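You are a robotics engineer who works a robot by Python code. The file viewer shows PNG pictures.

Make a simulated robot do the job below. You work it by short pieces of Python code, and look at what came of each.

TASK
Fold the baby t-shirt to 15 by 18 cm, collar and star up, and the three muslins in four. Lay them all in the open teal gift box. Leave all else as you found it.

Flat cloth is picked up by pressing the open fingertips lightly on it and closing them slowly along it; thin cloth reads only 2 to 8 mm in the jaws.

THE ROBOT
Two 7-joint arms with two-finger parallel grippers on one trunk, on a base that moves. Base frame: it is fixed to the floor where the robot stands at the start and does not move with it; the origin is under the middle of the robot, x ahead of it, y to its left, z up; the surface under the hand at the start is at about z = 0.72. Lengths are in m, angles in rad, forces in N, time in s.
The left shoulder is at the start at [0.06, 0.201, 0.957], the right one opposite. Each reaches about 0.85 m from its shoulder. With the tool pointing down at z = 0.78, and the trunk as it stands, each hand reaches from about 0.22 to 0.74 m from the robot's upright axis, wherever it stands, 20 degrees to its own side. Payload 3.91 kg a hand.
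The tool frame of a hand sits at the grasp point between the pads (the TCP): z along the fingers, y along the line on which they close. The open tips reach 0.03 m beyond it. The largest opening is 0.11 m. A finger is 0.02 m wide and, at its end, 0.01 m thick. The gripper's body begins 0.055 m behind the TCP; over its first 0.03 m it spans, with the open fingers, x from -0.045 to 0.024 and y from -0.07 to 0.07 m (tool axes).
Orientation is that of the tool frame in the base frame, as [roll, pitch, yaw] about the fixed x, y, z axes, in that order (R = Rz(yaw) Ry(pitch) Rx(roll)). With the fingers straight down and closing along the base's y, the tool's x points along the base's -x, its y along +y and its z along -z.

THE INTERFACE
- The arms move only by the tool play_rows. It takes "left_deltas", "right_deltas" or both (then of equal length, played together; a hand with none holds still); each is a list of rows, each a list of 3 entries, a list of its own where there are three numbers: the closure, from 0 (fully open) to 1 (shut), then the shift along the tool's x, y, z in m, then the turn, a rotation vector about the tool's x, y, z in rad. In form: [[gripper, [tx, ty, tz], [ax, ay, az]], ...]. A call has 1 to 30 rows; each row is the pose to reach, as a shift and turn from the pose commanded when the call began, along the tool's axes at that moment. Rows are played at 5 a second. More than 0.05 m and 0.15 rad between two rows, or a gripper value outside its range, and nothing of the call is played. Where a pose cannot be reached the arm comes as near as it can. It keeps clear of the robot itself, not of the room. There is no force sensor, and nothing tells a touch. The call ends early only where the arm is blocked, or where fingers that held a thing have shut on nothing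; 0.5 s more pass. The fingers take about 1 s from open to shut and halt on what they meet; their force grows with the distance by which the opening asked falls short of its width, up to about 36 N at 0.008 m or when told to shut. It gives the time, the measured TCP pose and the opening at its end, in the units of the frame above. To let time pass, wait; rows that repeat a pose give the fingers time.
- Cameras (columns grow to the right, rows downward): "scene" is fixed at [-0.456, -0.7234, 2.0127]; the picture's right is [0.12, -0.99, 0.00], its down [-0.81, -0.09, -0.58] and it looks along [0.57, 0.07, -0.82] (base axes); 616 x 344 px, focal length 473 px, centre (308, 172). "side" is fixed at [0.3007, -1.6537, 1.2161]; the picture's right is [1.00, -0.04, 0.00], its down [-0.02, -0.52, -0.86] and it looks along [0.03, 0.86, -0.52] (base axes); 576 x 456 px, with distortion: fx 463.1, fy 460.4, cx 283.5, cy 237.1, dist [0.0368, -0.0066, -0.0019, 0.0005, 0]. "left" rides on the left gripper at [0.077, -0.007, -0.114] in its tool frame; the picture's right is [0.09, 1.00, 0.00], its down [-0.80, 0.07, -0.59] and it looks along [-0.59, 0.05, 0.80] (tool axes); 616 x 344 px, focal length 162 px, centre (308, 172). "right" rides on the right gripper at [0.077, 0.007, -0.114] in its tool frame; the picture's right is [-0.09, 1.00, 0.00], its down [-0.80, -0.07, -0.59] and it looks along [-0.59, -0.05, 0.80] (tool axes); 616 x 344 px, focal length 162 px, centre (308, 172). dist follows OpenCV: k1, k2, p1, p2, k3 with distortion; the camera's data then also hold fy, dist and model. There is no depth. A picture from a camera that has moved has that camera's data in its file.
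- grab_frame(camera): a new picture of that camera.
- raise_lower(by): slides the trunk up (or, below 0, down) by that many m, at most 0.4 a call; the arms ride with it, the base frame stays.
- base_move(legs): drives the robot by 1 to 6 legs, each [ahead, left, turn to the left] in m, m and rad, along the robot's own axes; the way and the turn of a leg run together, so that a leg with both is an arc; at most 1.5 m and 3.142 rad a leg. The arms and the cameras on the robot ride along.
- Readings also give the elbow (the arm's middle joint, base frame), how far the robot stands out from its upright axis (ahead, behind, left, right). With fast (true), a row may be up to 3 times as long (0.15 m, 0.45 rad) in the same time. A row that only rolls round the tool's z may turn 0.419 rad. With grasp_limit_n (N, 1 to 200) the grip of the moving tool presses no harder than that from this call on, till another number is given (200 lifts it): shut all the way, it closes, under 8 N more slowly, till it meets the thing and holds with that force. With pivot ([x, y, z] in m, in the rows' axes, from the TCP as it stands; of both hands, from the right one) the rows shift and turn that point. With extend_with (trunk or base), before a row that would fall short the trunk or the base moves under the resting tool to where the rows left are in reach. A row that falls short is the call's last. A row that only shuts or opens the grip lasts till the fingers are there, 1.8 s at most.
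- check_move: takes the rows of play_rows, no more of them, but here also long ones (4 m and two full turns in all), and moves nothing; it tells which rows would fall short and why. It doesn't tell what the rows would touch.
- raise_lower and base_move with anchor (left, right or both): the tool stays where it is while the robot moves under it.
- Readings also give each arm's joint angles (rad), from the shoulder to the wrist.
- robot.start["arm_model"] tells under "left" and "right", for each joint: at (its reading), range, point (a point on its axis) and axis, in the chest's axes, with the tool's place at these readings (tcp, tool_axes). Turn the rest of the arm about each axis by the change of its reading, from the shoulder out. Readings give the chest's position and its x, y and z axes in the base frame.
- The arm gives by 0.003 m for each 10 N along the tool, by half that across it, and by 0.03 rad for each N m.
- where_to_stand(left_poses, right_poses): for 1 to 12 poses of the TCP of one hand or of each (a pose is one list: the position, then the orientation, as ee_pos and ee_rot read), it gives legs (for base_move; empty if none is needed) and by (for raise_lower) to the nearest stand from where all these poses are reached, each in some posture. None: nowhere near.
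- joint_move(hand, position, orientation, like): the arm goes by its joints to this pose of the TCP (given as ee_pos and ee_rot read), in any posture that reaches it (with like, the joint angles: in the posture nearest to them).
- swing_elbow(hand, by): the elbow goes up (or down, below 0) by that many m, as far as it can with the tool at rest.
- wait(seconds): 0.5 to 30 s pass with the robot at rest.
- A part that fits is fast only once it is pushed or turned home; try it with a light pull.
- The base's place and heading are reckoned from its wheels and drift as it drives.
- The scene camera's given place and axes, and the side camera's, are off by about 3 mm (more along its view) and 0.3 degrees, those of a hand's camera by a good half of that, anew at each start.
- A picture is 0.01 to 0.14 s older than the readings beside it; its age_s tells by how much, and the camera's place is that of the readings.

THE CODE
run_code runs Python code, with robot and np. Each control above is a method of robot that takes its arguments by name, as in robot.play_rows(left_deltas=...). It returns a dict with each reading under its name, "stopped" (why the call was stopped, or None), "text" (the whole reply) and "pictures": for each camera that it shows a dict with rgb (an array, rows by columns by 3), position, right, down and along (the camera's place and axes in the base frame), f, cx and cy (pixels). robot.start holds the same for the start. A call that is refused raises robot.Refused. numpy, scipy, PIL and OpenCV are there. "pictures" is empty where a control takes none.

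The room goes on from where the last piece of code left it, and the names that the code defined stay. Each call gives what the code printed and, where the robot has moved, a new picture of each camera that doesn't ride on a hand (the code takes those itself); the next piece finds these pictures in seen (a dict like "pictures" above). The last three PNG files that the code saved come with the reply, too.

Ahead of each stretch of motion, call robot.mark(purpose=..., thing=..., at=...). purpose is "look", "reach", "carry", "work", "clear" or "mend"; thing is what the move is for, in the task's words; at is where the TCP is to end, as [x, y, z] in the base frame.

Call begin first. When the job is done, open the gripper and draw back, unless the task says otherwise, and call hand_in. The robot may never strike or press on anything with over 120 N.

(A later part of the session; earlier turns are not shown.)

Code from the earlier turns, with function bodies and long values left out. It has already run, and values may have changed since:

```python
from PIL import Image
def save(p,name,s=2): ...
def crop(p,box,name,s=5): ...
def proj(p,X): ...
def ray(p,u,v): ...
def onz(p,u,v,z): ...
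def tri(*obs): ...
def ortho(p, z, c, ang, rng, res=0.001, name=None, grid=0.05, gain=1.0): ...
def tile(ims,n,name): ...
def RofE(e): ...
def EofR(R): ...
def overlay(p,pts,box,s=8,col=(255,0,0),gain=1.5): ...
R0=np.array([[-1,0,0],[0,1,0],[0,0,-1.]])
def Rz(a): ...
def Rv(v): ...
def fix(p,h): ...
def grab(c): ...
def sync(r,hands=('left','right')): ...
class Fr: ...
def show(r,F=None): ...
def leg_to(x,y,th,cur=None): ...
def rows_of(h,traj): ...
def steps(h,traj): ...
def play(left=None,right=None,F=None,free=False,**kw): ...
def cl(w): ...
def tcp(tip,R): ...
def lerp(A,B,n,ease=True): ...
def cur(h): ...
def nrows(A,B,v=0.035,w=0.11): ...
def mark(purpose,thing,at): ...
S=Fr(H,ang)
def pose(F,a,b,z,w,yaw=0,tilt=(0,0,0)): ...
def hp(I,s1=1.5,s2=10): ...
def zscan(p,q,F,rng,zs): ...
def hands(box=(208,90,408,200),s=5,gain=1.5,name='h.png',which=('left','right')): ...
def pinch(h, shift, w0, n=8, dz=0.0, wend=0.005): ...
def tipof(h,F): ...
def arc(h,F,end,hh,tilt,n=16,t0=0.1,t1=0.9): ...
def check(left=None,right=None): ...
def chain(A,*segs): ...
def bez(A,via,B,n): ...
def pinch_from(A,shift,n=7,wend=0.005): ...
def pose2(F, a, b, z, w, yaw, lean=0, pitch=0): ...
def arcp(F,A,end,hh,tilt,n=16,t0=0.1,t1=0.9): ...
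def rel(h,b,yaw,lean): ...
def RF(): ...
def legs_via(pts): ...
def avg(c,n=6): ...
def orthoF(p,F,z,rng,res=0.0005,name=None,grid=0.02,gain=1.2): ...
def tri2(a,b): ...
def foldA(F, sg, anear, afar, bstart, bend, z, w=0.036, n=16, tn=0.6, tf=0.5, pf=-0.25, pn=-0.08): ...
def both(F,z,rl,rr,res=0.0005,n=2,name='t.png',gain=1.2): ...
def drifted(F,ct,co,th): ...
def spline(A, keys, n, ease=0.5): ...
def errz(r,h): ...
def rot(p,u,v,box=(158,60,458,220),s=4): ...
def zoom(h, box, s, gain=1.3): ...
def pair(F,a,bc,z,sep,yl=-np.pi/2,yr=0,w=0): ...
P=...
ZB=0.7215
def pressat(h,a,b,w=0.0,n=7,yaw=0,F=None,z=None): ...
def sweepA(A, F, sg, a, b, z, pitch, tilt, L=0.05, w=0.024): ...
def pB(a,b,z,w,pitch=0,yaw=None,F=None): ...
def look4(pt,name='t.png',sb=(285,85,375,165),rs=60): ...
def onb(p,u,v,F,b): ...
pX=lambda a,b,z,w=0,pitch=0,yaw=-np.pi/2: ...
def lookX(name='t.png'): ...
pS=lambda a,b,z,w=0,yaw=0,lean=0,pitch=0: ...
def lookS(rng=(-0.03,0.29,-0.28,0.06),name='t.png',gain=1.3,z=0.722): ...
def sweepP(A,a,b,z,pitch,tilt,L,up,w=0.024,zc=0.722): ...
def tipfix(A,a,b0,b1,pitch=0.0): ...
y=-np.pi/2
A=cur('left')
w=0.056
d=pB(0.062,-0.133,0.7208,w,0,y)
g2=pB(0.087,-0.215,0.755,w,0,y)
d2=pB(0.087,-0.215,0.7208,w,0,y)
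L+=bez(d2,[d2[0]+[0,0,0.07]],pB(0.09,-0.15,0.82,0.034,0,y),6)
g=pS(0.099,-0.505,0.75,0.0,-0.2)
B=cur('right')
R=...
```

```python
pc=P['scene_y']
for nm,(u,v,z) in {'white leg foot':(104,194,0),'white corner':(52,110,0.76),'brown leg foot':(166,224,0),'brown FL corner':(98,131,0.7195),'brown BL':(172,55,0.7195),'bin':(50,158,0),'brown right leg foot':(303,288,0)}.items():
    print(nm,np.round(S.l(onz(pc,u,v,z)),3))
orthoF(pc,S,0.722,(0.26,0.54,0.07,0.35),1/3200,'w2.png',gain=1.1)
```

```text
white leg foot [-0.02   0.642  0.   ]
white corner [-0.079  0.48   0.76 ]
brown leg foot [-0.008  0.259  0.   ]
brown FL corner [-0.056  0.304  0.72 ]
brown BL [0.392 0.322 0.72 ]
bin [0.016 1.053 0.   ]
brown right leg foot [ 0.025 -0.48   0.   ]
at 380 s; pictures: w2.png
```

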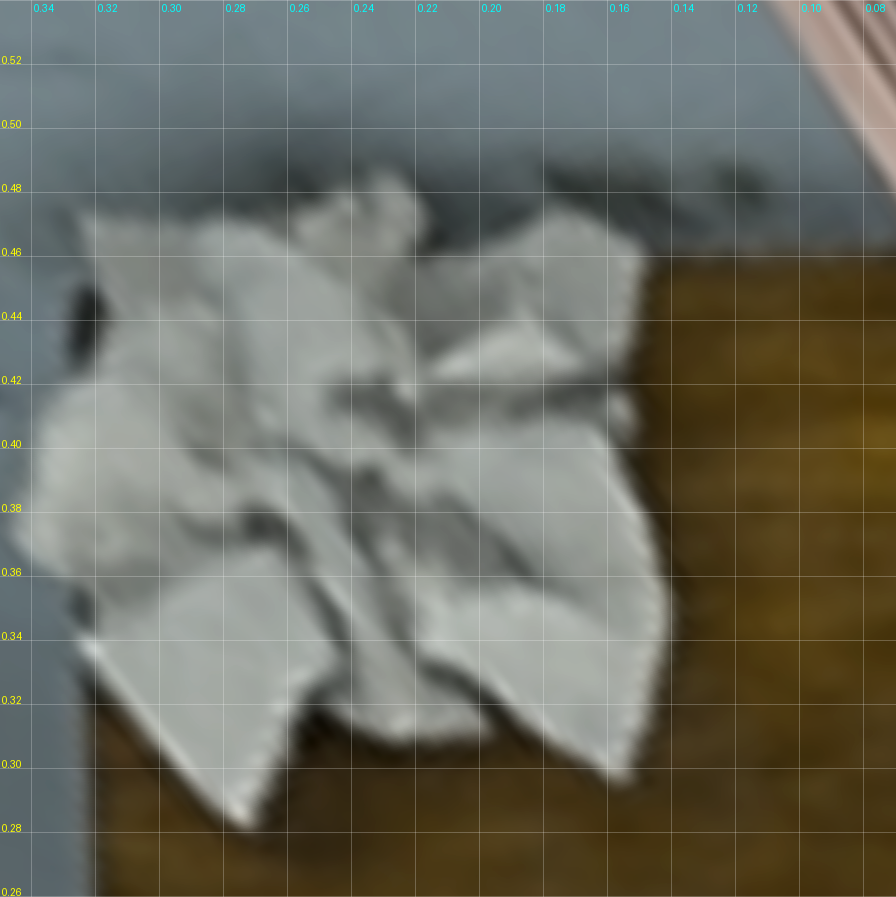

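```python
mark('reach','white muslin',S.w(0.30,0.10,0.80))
B=cur('right')
R=bez(B,[B[0]+[0,0,0.05]],pS(0.14,-0.34,0.83,0.034,0),7)
if check(None,R):
    r=play(None,R,S)
    legs=legs_via([(S.w(-0.368,0.10,0),S.ang)]); print(legs)
    r=robot.base_move(legs=legs); sync(r); show(r,S)
    gl=pS(0.27,0.225,0.80,0.034,0,0,-0.12); gr=pS(0.275,0.055,0.80,0.034,0,0,-0.15)
    L=lerp(cur('left'),gl,15); R=[cur('right')]*2+lerp(cur('right'),gr,13)
    if check(L,R):
        r=play(L,R,S)
        P['left']=avg('left',4); P['right']=avg('right',4)
        tile([orthoF(P[h],S,0.722,(0.22,0.46,0.04,0.30),1/3400,gain=1.1) for h in ('left','right')],2,'t.png')
        Image.fromarray(np.clip(avg('side',8)['rgb']*1.5,0,255).astype(np.uint8)).crop((395,88,465,143)).resize((1050,825),Image.BICUBIC).save('c.png')
```

```text
check: every row is in reach {'right': array([0.038, 0.037])} 7
t 382.2 stopped None base [ 0.0915 -0.0935 -0.386 ] chest z 0.957
  left tip [ 0.0901 -0.1508  0.8203] w 0.034 err [ 0.  -0.7  0.3] rot [-0.002 -0.001 -0.   ] q [-0.36  0.94  0.39  1.39 -0.65  1.17 -0.58]
  right tip [ 0.1396 -0.3398  0.8299] w 0.0345 err [-0.2  0.2 -0.1] rot [0.002 0.004 0.005] q [-0.17  0.64 -0.28  1.47 -0.22  1.04  0.04]
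[[0.016894308413911607, 0.18796482853675628, 0.005518223065235861]]
t 383.9 stopped None base [ 0.1748  0.0744 -0.381 ] chest z 0.957
  left tip [0.1082 0.035  0.8203] w 0.034 err [0. 0. 0.] rot [0. 0. 0.] q [-0.36  0.94  0.39  1.39 -0.65  1.17 -0.58]
  right tip [ 0.1585 -0.1543  0.8297] w 0.0345 err [0. 0. 0.] rot [0. 0. 0.] q [-0.17  0.64 -0.28  1.47 -0.22  1.04  0.04]
check: every row is in reach {'left': array([0.021, 0.135]), 'right': array([0.024, 0.015])} 15
t 387.9 stopped None base [ 0.175   0.0747 -0.381 ] chest z 0.957
  left tip [0.2699 0.2253 0.8   ] w 0.034 err [-0.3  0.4  0. ] rot [-0.004 -0.005 -0.003] q [-0.17  0.96  0.01  1.08 -0.43  1.06  0.35]
  right tip [0.2757 0.0549 0.7998] w 0.0345 err [ 0.7  0.1 -0.2] rot [-0.004  0.004  0.003] q [-0.42  1.09 -0.24  0.97 -0.2   1.06  0.37]
at 388 s; pictures: scene, side, t.png, c.png
```

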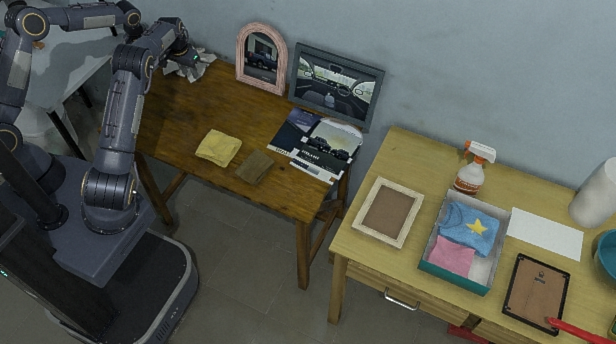

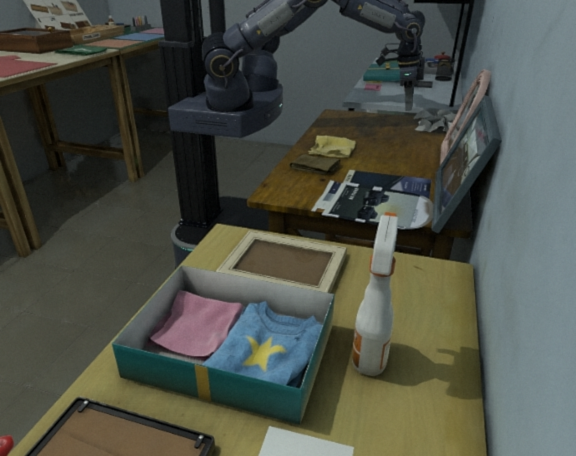

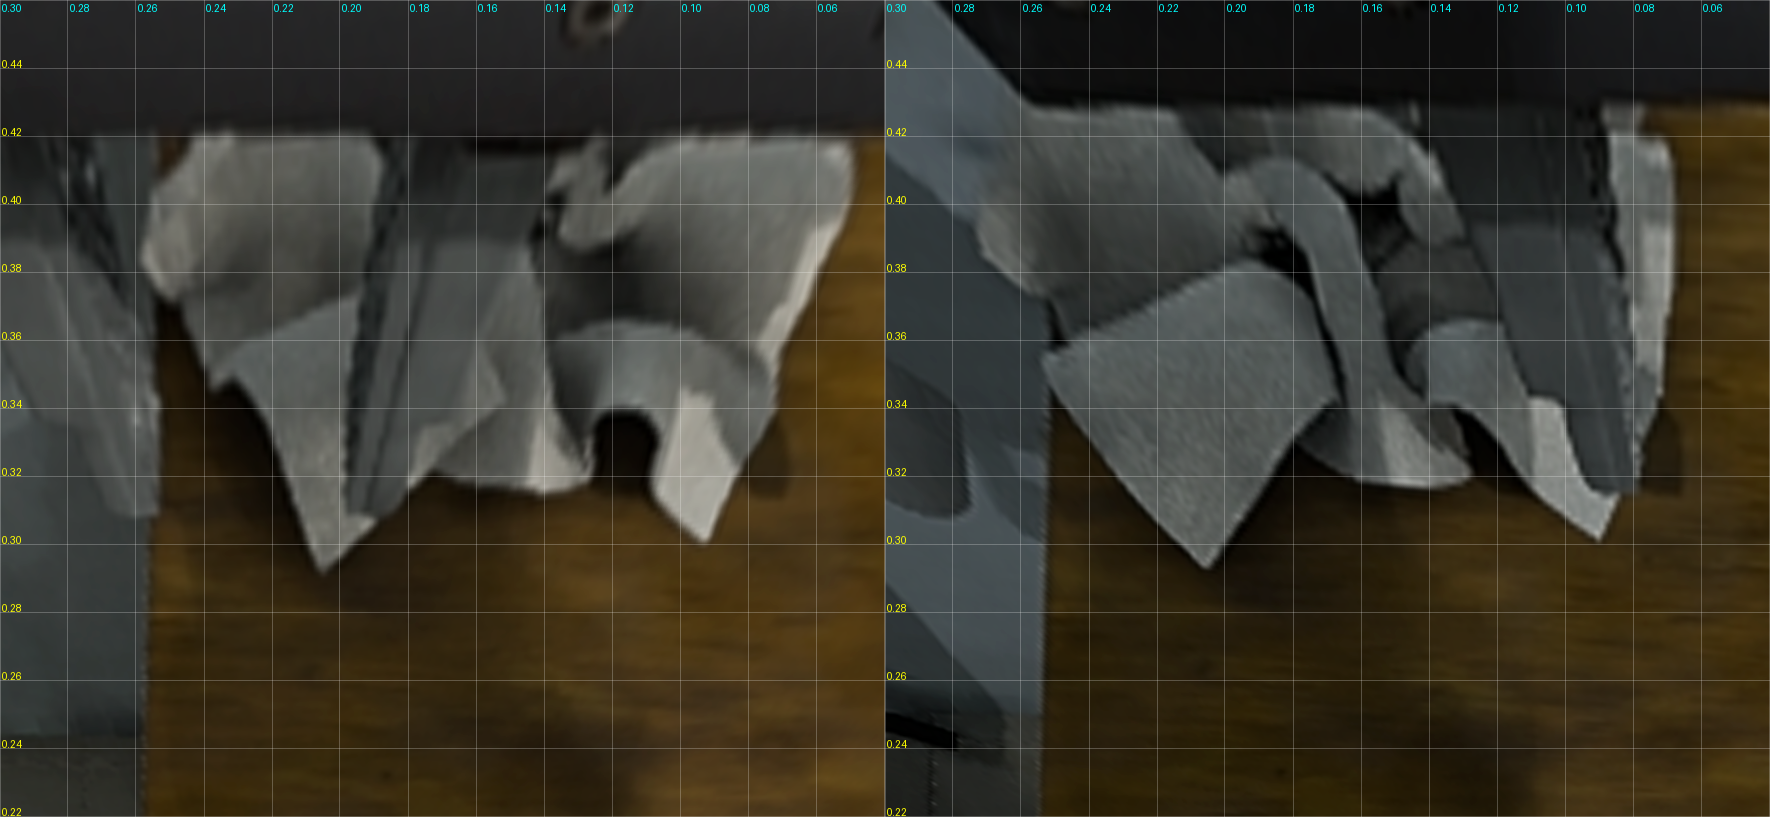

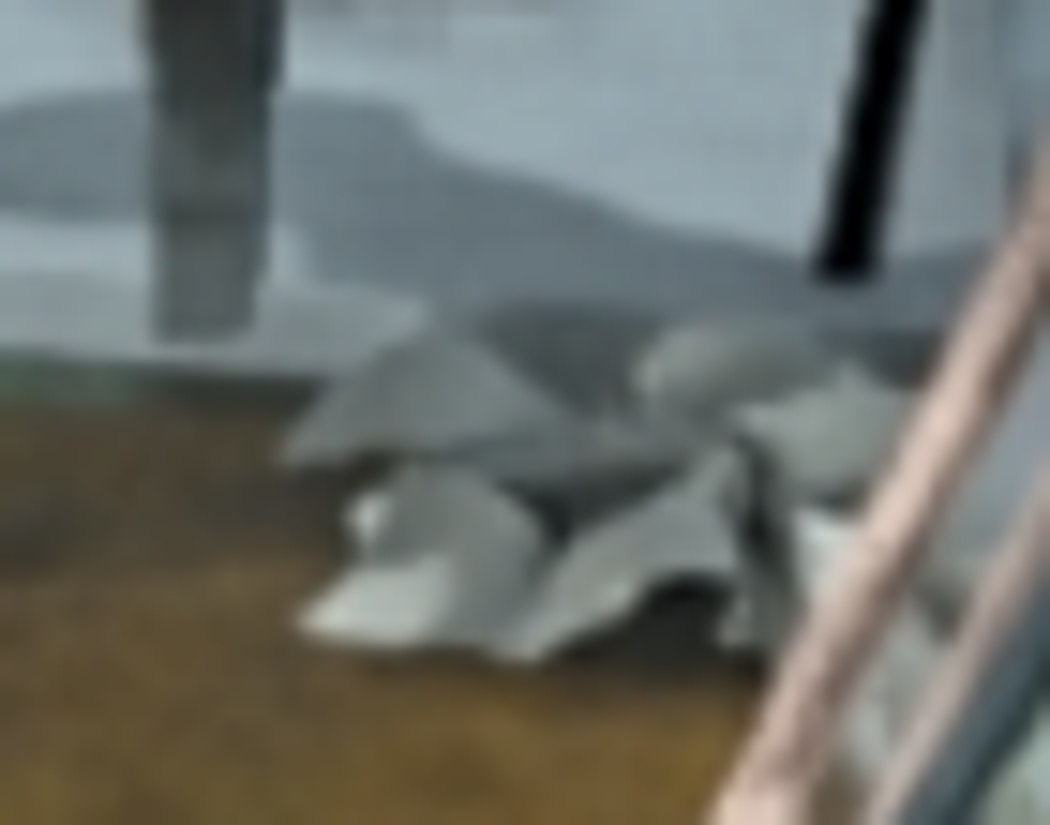

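```python
def pF(h,a,b,z,w,yaw=0,pitch=0,lean=0.05):
    sg=1 if h=='left' else -1
    Q=S.R@Rv([0,pitch,0])@Rz(yaw)@Rv([sg*lean,0,0]); R=Q@R0
    tip=S.w(a,b,z+0.01*abs(pitch))+Q@np.array([0,sg*(w/2+0.005),0])
    return (tcp(tip,R),R,cl(w))
def pathF(h,P0,P1,n):
    out=[]
    for i in range(1,n+1):
        s=i/n; s=0.5*s+0.5*(0.5-0.5*np.cos(np.pi*s))
        out.append(pF(h,*(np.array(P0)*(1-s)+np.array(P1)*s)))
    return out
zp=ZB-0.002
l0=(0.317,0.203,zp,0.07,0,-0.10); r0=(0.325,0.096,zp,0.07,0,-0.13)
l1=(0.20,0.208,zp,0.04,-0.3,-0.04); r1=(0.20,0.035,zp,0.04,0.3,-0.04)
gl=pF('left',0.315,0.203,0.755,0.07,0,-0.10); gr=pF('right',0.323,0.096,0.755,0.07,0,-0.13)
L=chain(cur('left'),(gl,5),(pF('left',*l0),5)); R=chain(cur('right'),(gr,5),(pF('right',*r0),5))
L2=pathF('left',l0,l1,11); R2=pathF('right',r0,r1,11)
if check(L+L2,R+R2):
    mark('reach','white muslin',L[-1][0])
    r=play(L,R,S)
    P['left']=avg('left',3); P['right']=avg('right',3)
    tile([orthoF(P[h],S,0.722,(0.22,0.46,0.04,0.30),1/3400,gain=1.3) for h in ('left','right')],2,'t.png')
```

```text
check: every row is in reach {'left': array([0.016, 0.036]), 'right': array([0.016, 0.037])} 21
t 390.3 stopped None base [ 0.1749  0.0747 -0.381 ] chest z 0.957
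  left tip [0.317  0.2434 0.7241] w 0.07 err [0.2 0.6 1.6] rot [-0.004  0.001 -0.004] q [-0.11  1.24 -0.01  0.76 -0.44  1.12  0.28]
  right tip [0.325  0.0564 0.7246] w 0.0705 err [0.2 0.2 1.8] rot [ 0.004 -0.003  0.002] q [-0.32  1.4  -0.24  0.56 -0.2   1.18  0.34]
at 390 s; pictures: scene, side, t.png
```

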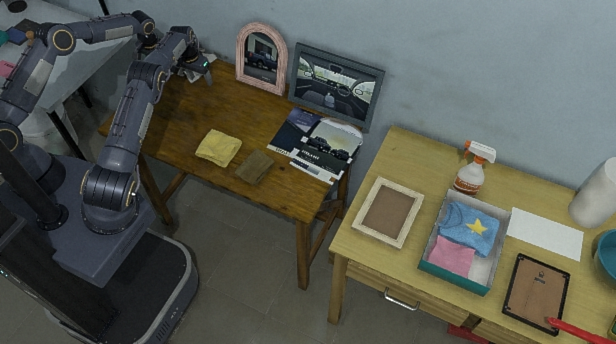

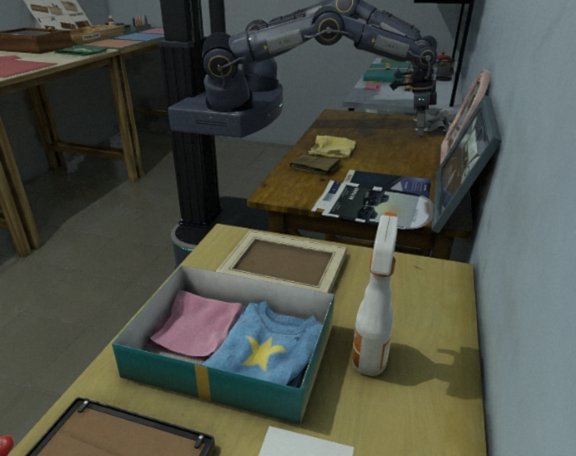

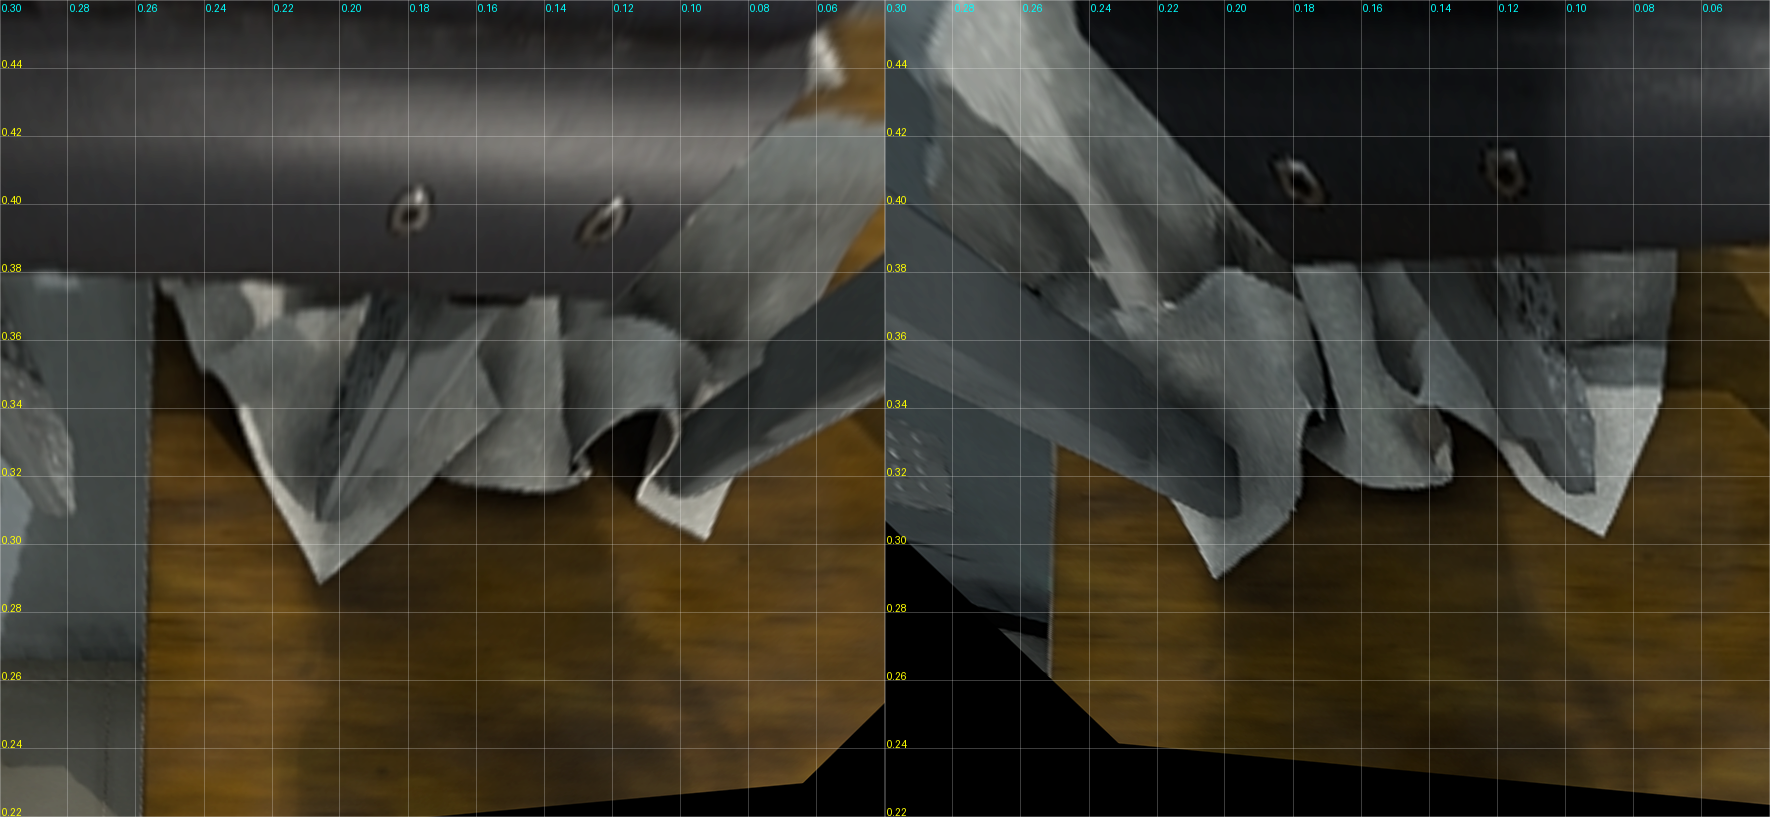

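```python
mark('work','white muslin',S.w(0.005,0.22,0.75))
r=play(L2,R2,S)
def lookW(rng,name='t.png',gain=1.15):
    P['left']=avg('left',3); P['right']=avg('right',3); ps=avg('side',5); pc=avg('scene',4)
    n=(rng[3]-rng[2])/850
    i3=Image.fromarray(np.clip(ps['rgb']*1.5,0,255).astype(np.uint8)).crop((305,90,455,155)).resize((850,368),Image.BICUBIC)
    i4=Image.fromarray(np.clip(pc['rgb']*1.2,0,255).astype(np.uint8)).crop((85,35,255,175)).resize((850,700),Image.BICUBIC)
    tile([orthoF(P['left'],S,0.722,rng,n,gain=gain),orthoF(P['right'],S,0.722,rng,n,gain=gain),i3,i4],2,name)
lookW((0.14,0.44,-0.04,0.29))
```

```text
t 392.9 stopped None base [ 0.175   0.0747 -0.381 ] chest z 0.957
  left tip [0.2075 0.2317 0.7232] w 0.0415 err [ 0.1 -0.   1.7] rot [-0.006 -0.     0.005] q [-0.13  0.97  0.02  1.35 -0.55  0.89  0.21]
  right tip [0.2078 0.0111 0.7237] w 0.0415 err [ 0.4 -0.   2.2] rot [-0.001 -0.004 -0.001] q [-0.36  1.04 -0.22  1.3  -0.28  0.86  0.13]
at 393 s; pictures: scene, side, t.png
```

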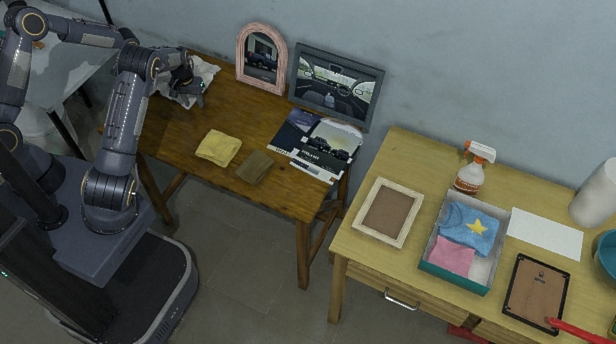

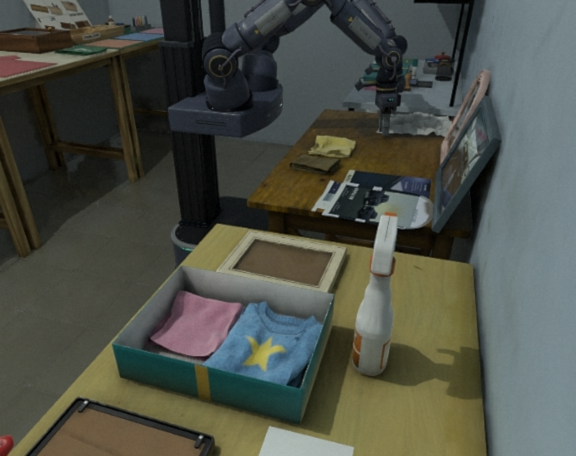

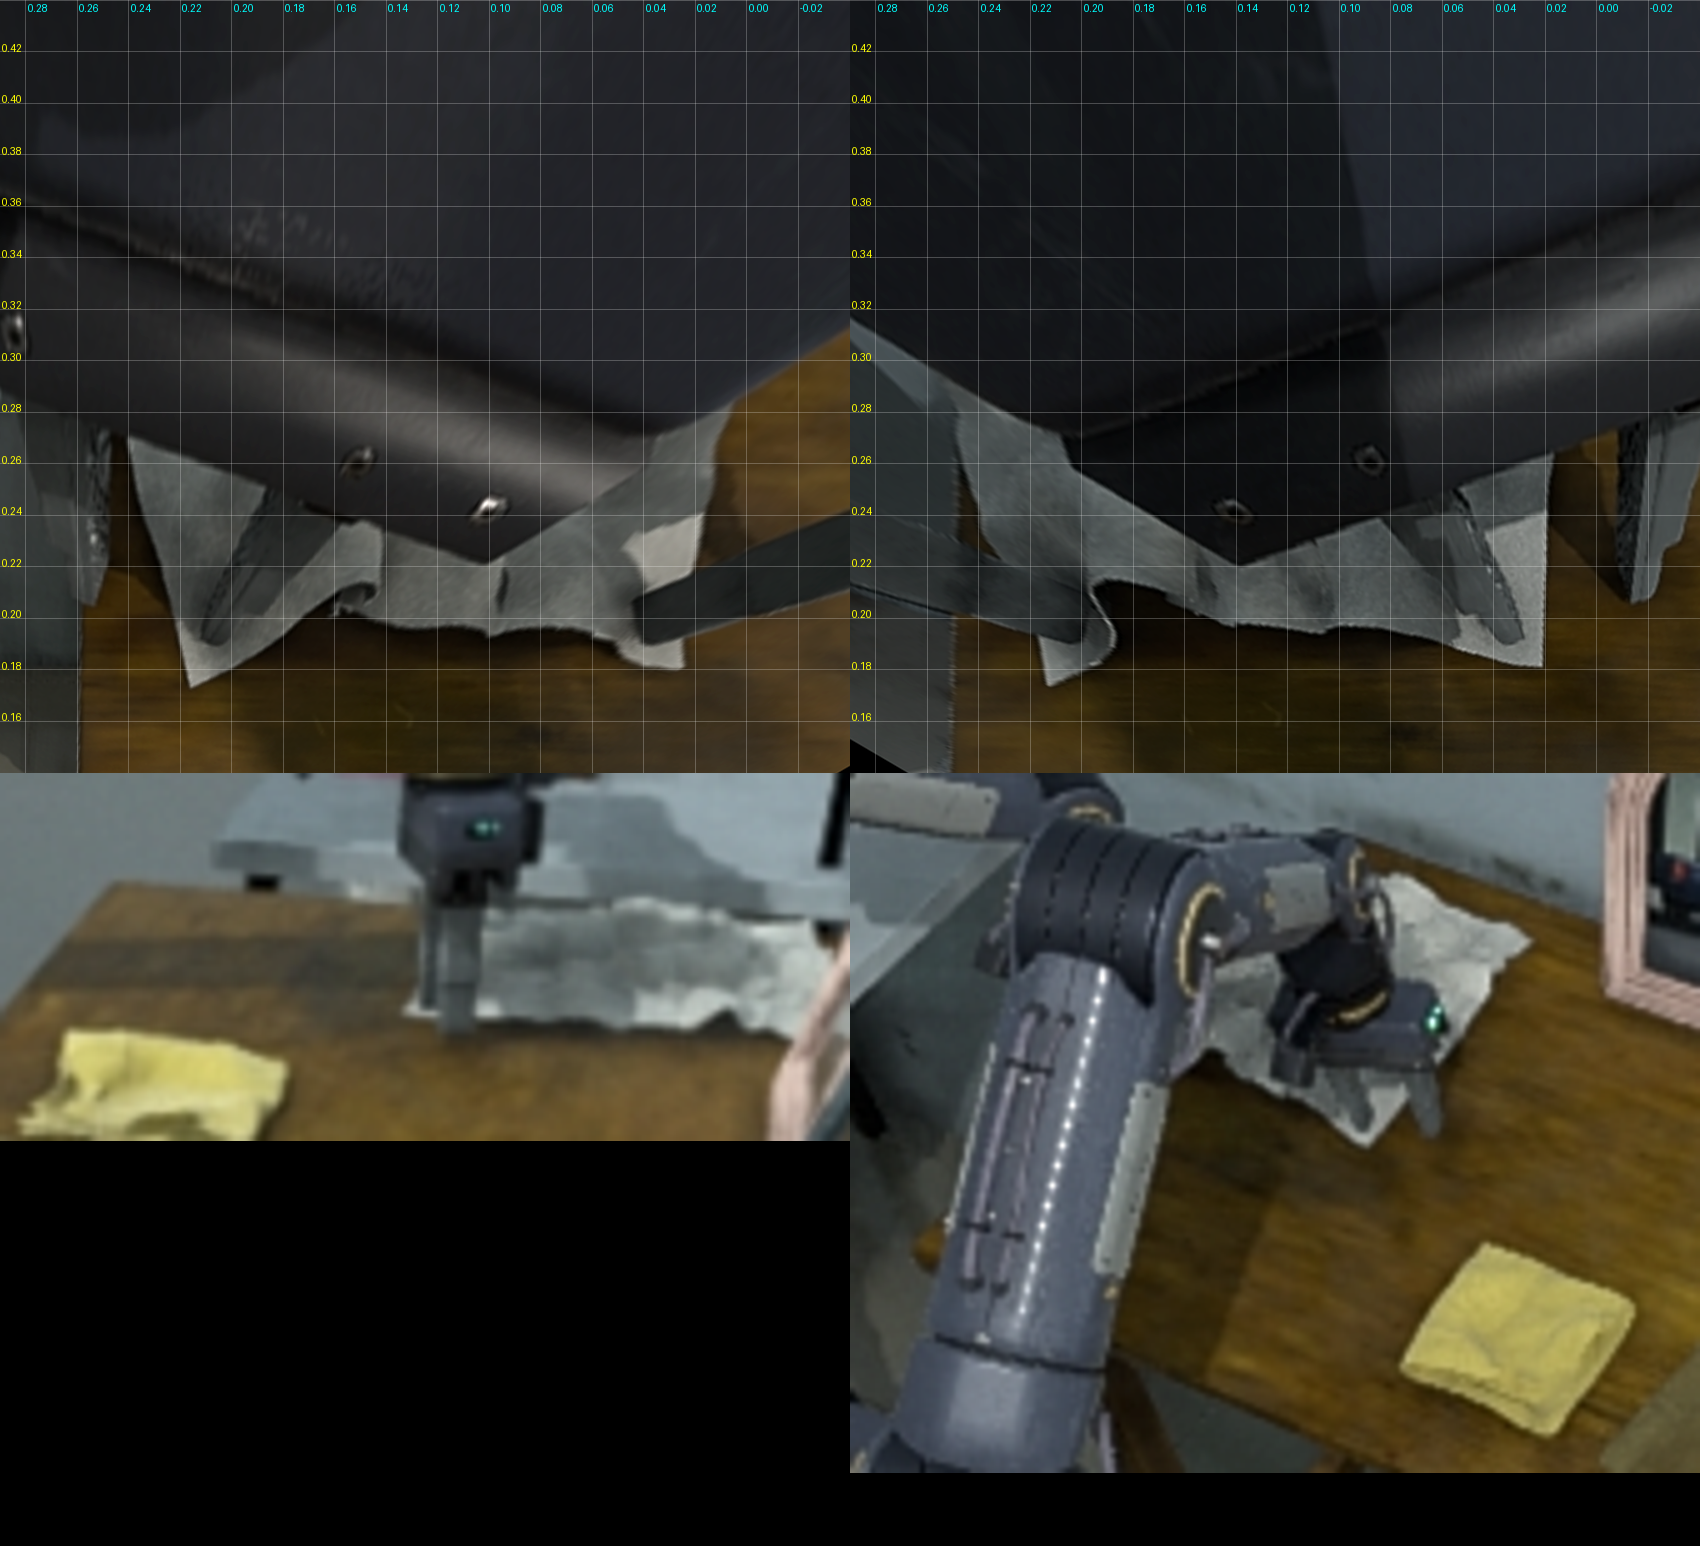

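```python
l2=(0.014,0.208,zp,0.02,-0.72,0.0); r2=(0.011,-0.006,zp,0.02,0.38,0.0)
L=pathF('left',l1,l2,16); R=pathF('right',r1,r2,16)
if check(L,R): r=play(L,R,S)
lookW((-0.05,0.27,-0.06,0.28))
```

```text
check: every row is in reach {'left': array([0.015, 0.034]), 'right': array([0.015, 0.007])} 16
t 396.8 stopped None base [ 0.175   0.0747 -0.381 ] chest z 0.957
  left tip [0.0244 0.219  0.7221] w 0.0203 err [ 0.5 -0.1  1.9] rot [-0.002  0.     0.001] q [-0.25  0.7  -0.    2.06 -0.74  0.58  0.19]
  right tip [ 0.0171 -0.0199  0.7223] w 0.02 err [ 0.4 -0.1  2.1] rot [ 0.002 -0.005 -0.003] q [-0.52  0.72 -0.31  2.07 -0.39  0.49  0.25]
at 397 s; pictures: scene, side, t.png
```

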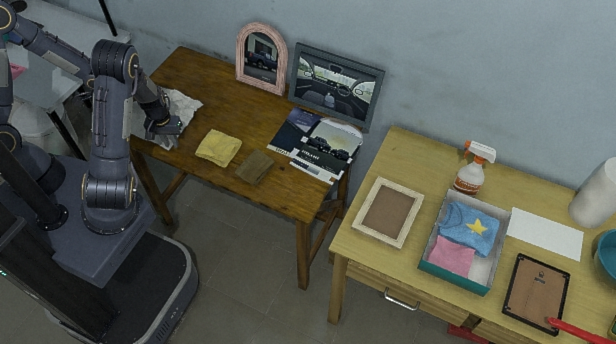

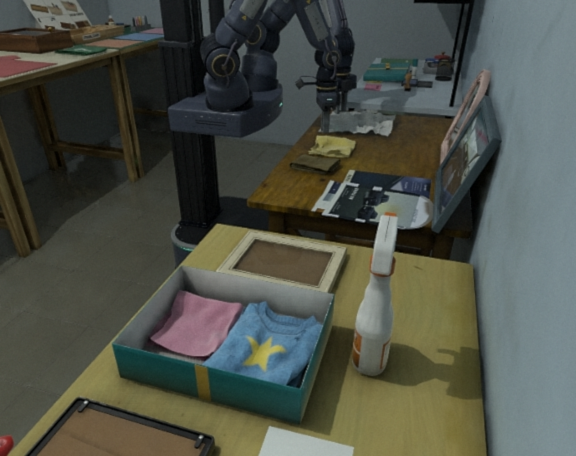

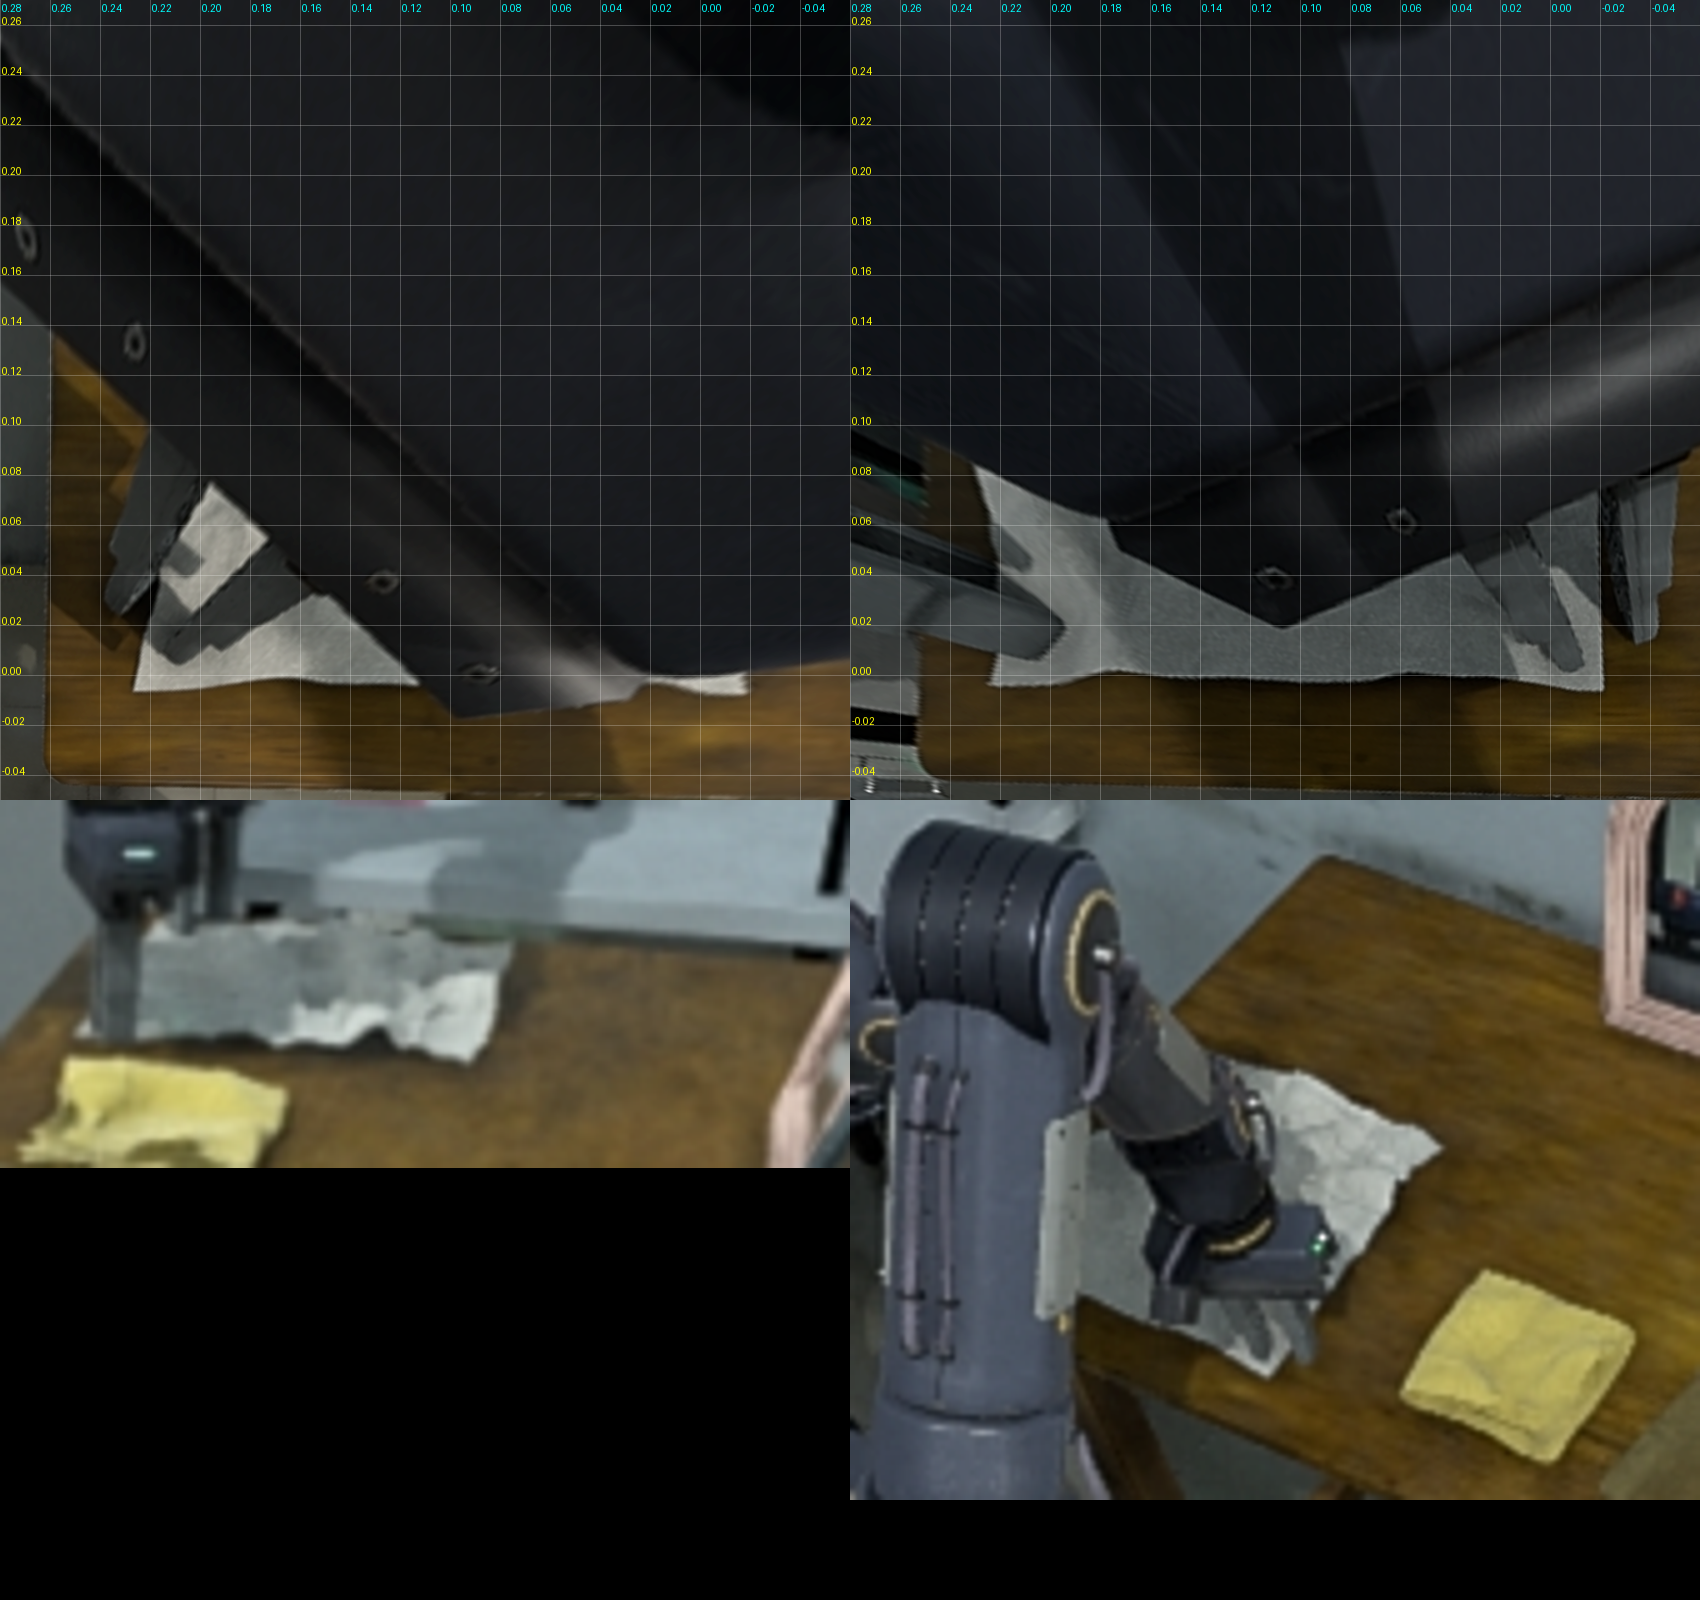

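```python
mark('work','white muslin',S.w(0.225,-0.005,0.75))
B=cur('right'); gr=pS(0.205,0.0,0.78,0,0)
R=bez(B,[B[0]+[0,0,0.10],gr[0]+[0,0,0.03]],gr,11)
R=[(p,R_,B[2] if i<2 else c) for i,(p,R_,c) in enumerate(R)]
if check(None,R): r=play(None,R,S)
lookW((-0.05,0.27,-0.06,0.28))
```

```text
check: every row is in reach {'right': array([0.033, 0.045])} 11
t 399.6 stopped None base [ 0.175   0.0747 -0.381 ] chest z 0.957
  left tip [0.0243 0.219  0.7221] w 0.0203 err [ 0.4 -0.2  1.9] rot [-0.001  0.001  0.001] q [-0.25  0.7  -0.    2.06 -0.74  0.58  0.19]
  right tip [ 2.054e-01 -4.000e-04  7.800e-01] w 0.0 err [ 0.4 -0.2  0. ] rot [-0.006  0.    -0.   ] q [-0.38  0.95 -0.26  1.25 -0.16  1.03  0.3 ]
at 400 s; pictures: scene, side, t.png
```

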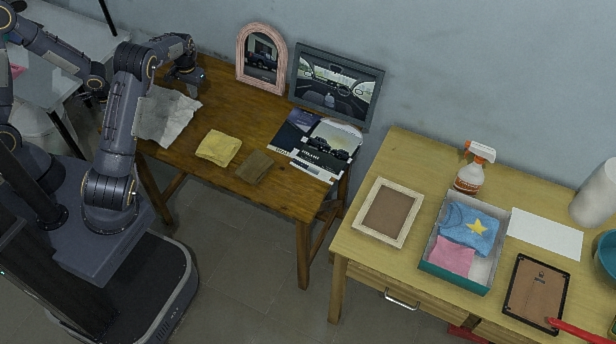

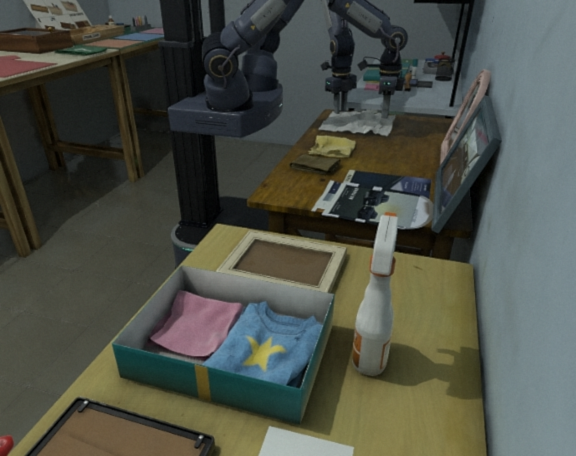

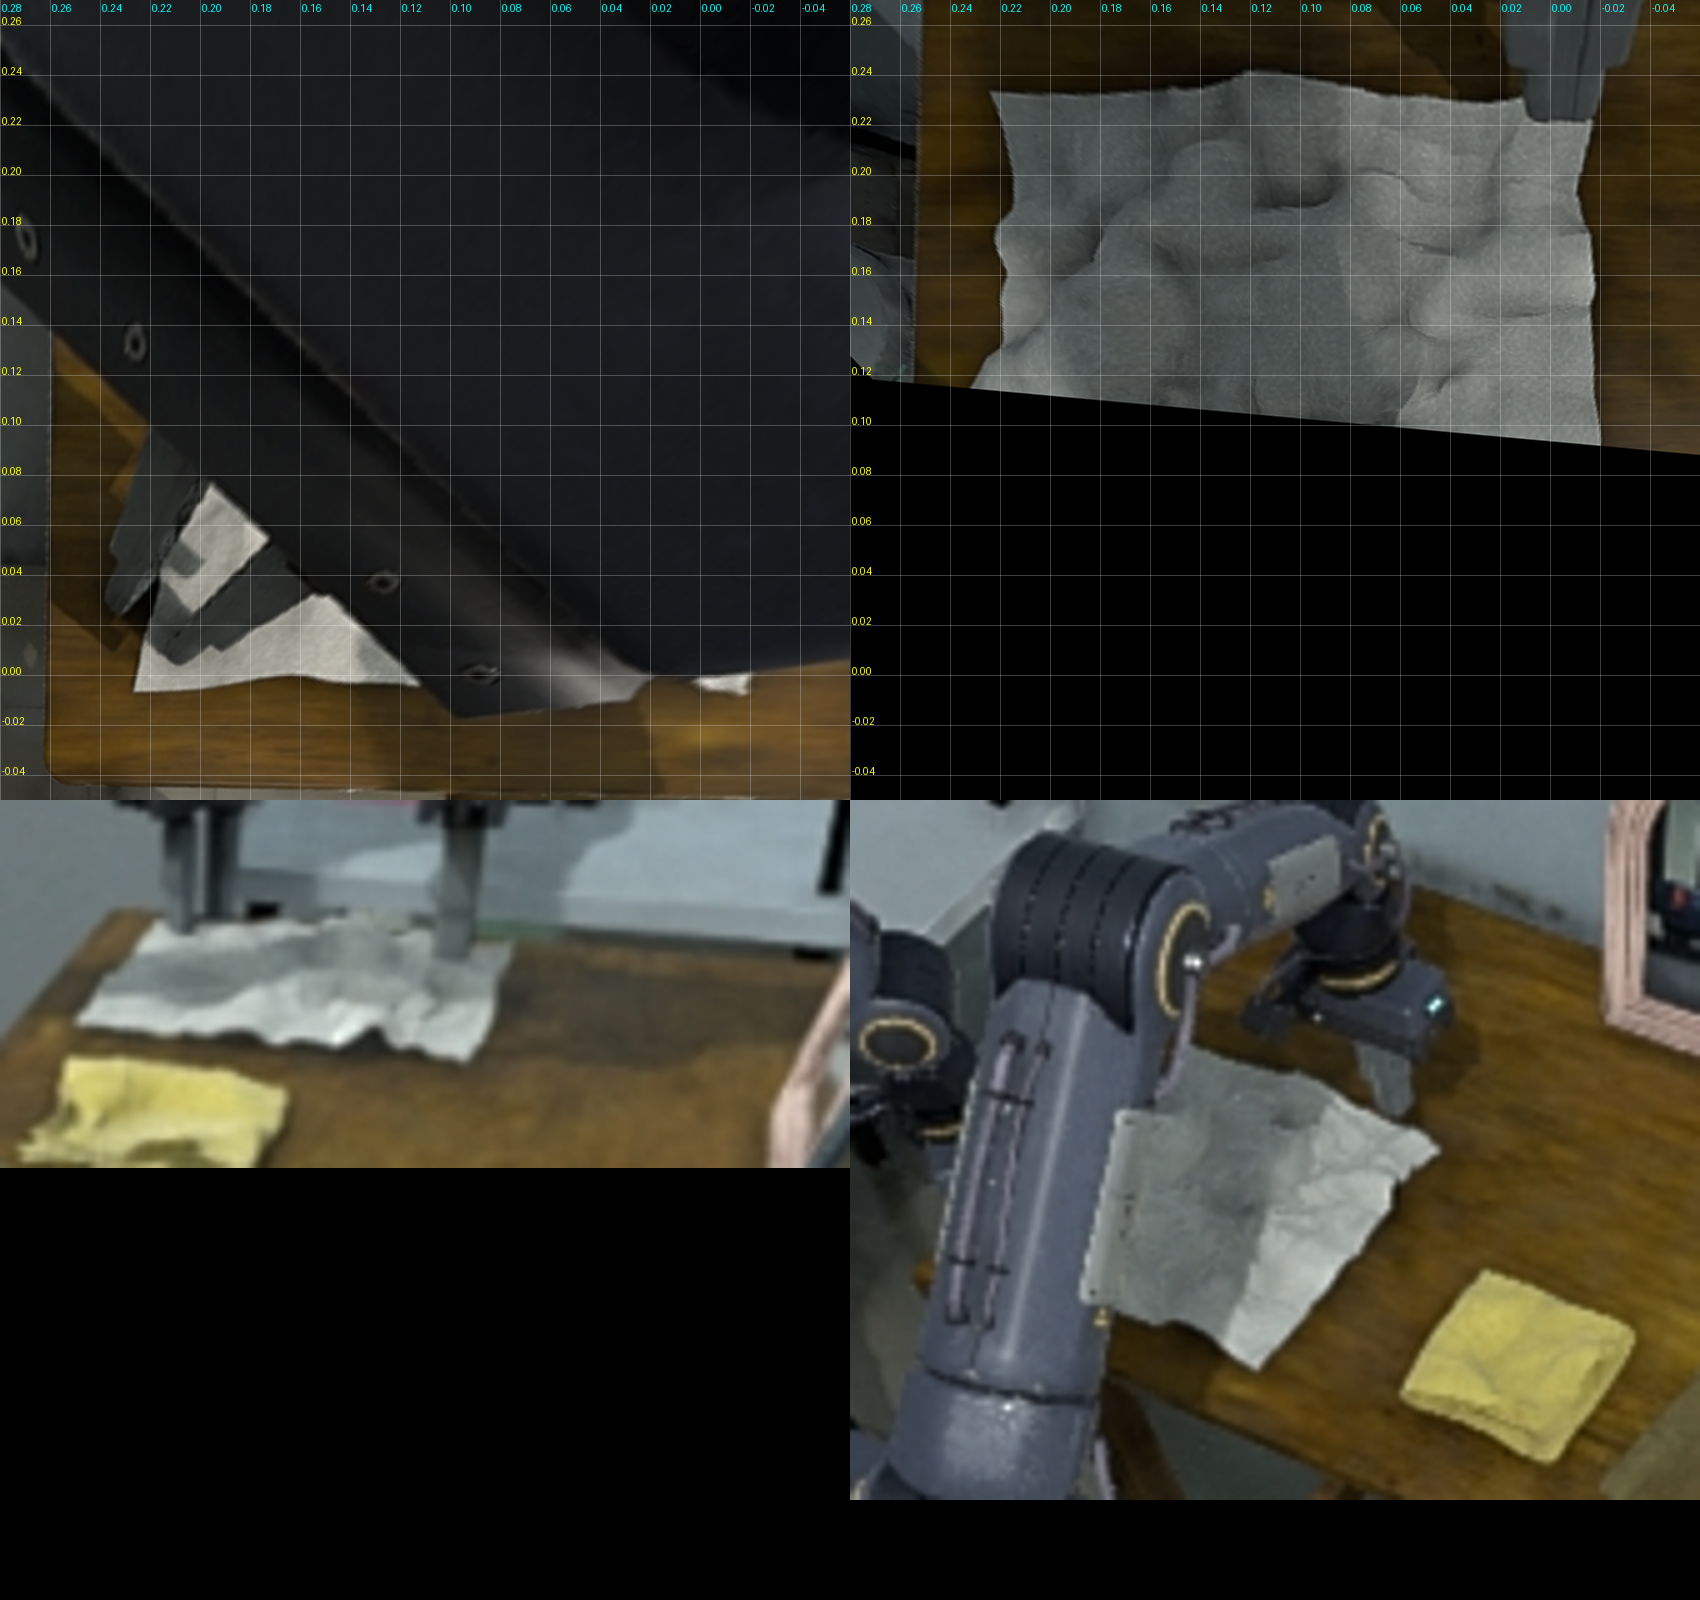

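```python
A=cur('left'); B=cur('right')
R=chain(B,(pS(0.215,0.0,zp+0.012),4),(pS(0.215,0.0,zp),2),(pS(0.227,-0.006,zp),4)); R+=[R[-1]]
k=len(R)
gl=pS(0.220,0.202,0.752,0.034); gr=pS(0.012,0.198,0.758,0.034)
L=[A]*k+bez(A,[A[0]+[0,0,0.09],gl[0]+[0,0,0.05]],gl,12)
R+=bez(R[-1],[R[-1][0]+[0,0,0.08],S.w(0.02,0.0,0.84),S.w(0.01,0.14,0.82)],gr,16)
if check(L,R): r=play(L,R,F=S)
both(S,0.722,(0.10,0.27,-0.06,0.26),(-0.04,0.13,-0.06,0.26),0.00025,1,'t.png',1.2)
Image.fromarray(np.clip(avg('side',4)['rgb']*1.5,0,255).astype(np.uint8)).crop((305,95,415,160)).resize((1100,650),Image.BICUBIC).save('c.png')
```

```text
check: every row is in reach {'left': array([0.031, 0.077]), 'right': array([0.033, 0.   ])} 27
t 405.9 stopped None base [ 0.175   0.0747 -0.381 ] chest z 0.957
  left tip [0.22   0.2026 0.752 ] w 0.0328 err [0.1 0.6 0. ] rot [-0.     0.003 -0.003] q [-0.19  1.01  0.    1.2  -0.4   1.04  0.41]
  right tip [0.0119 0.1983 0.7574] w 0.0345 err [-0.   0.4 -0.6] rot [-0.003  0.003 -0.002] q [-0.9   0.96 -0.22  1.65 -0.11  0.79  0.84]
at 406 s; pictures: scene, side, t.png, c.png
```

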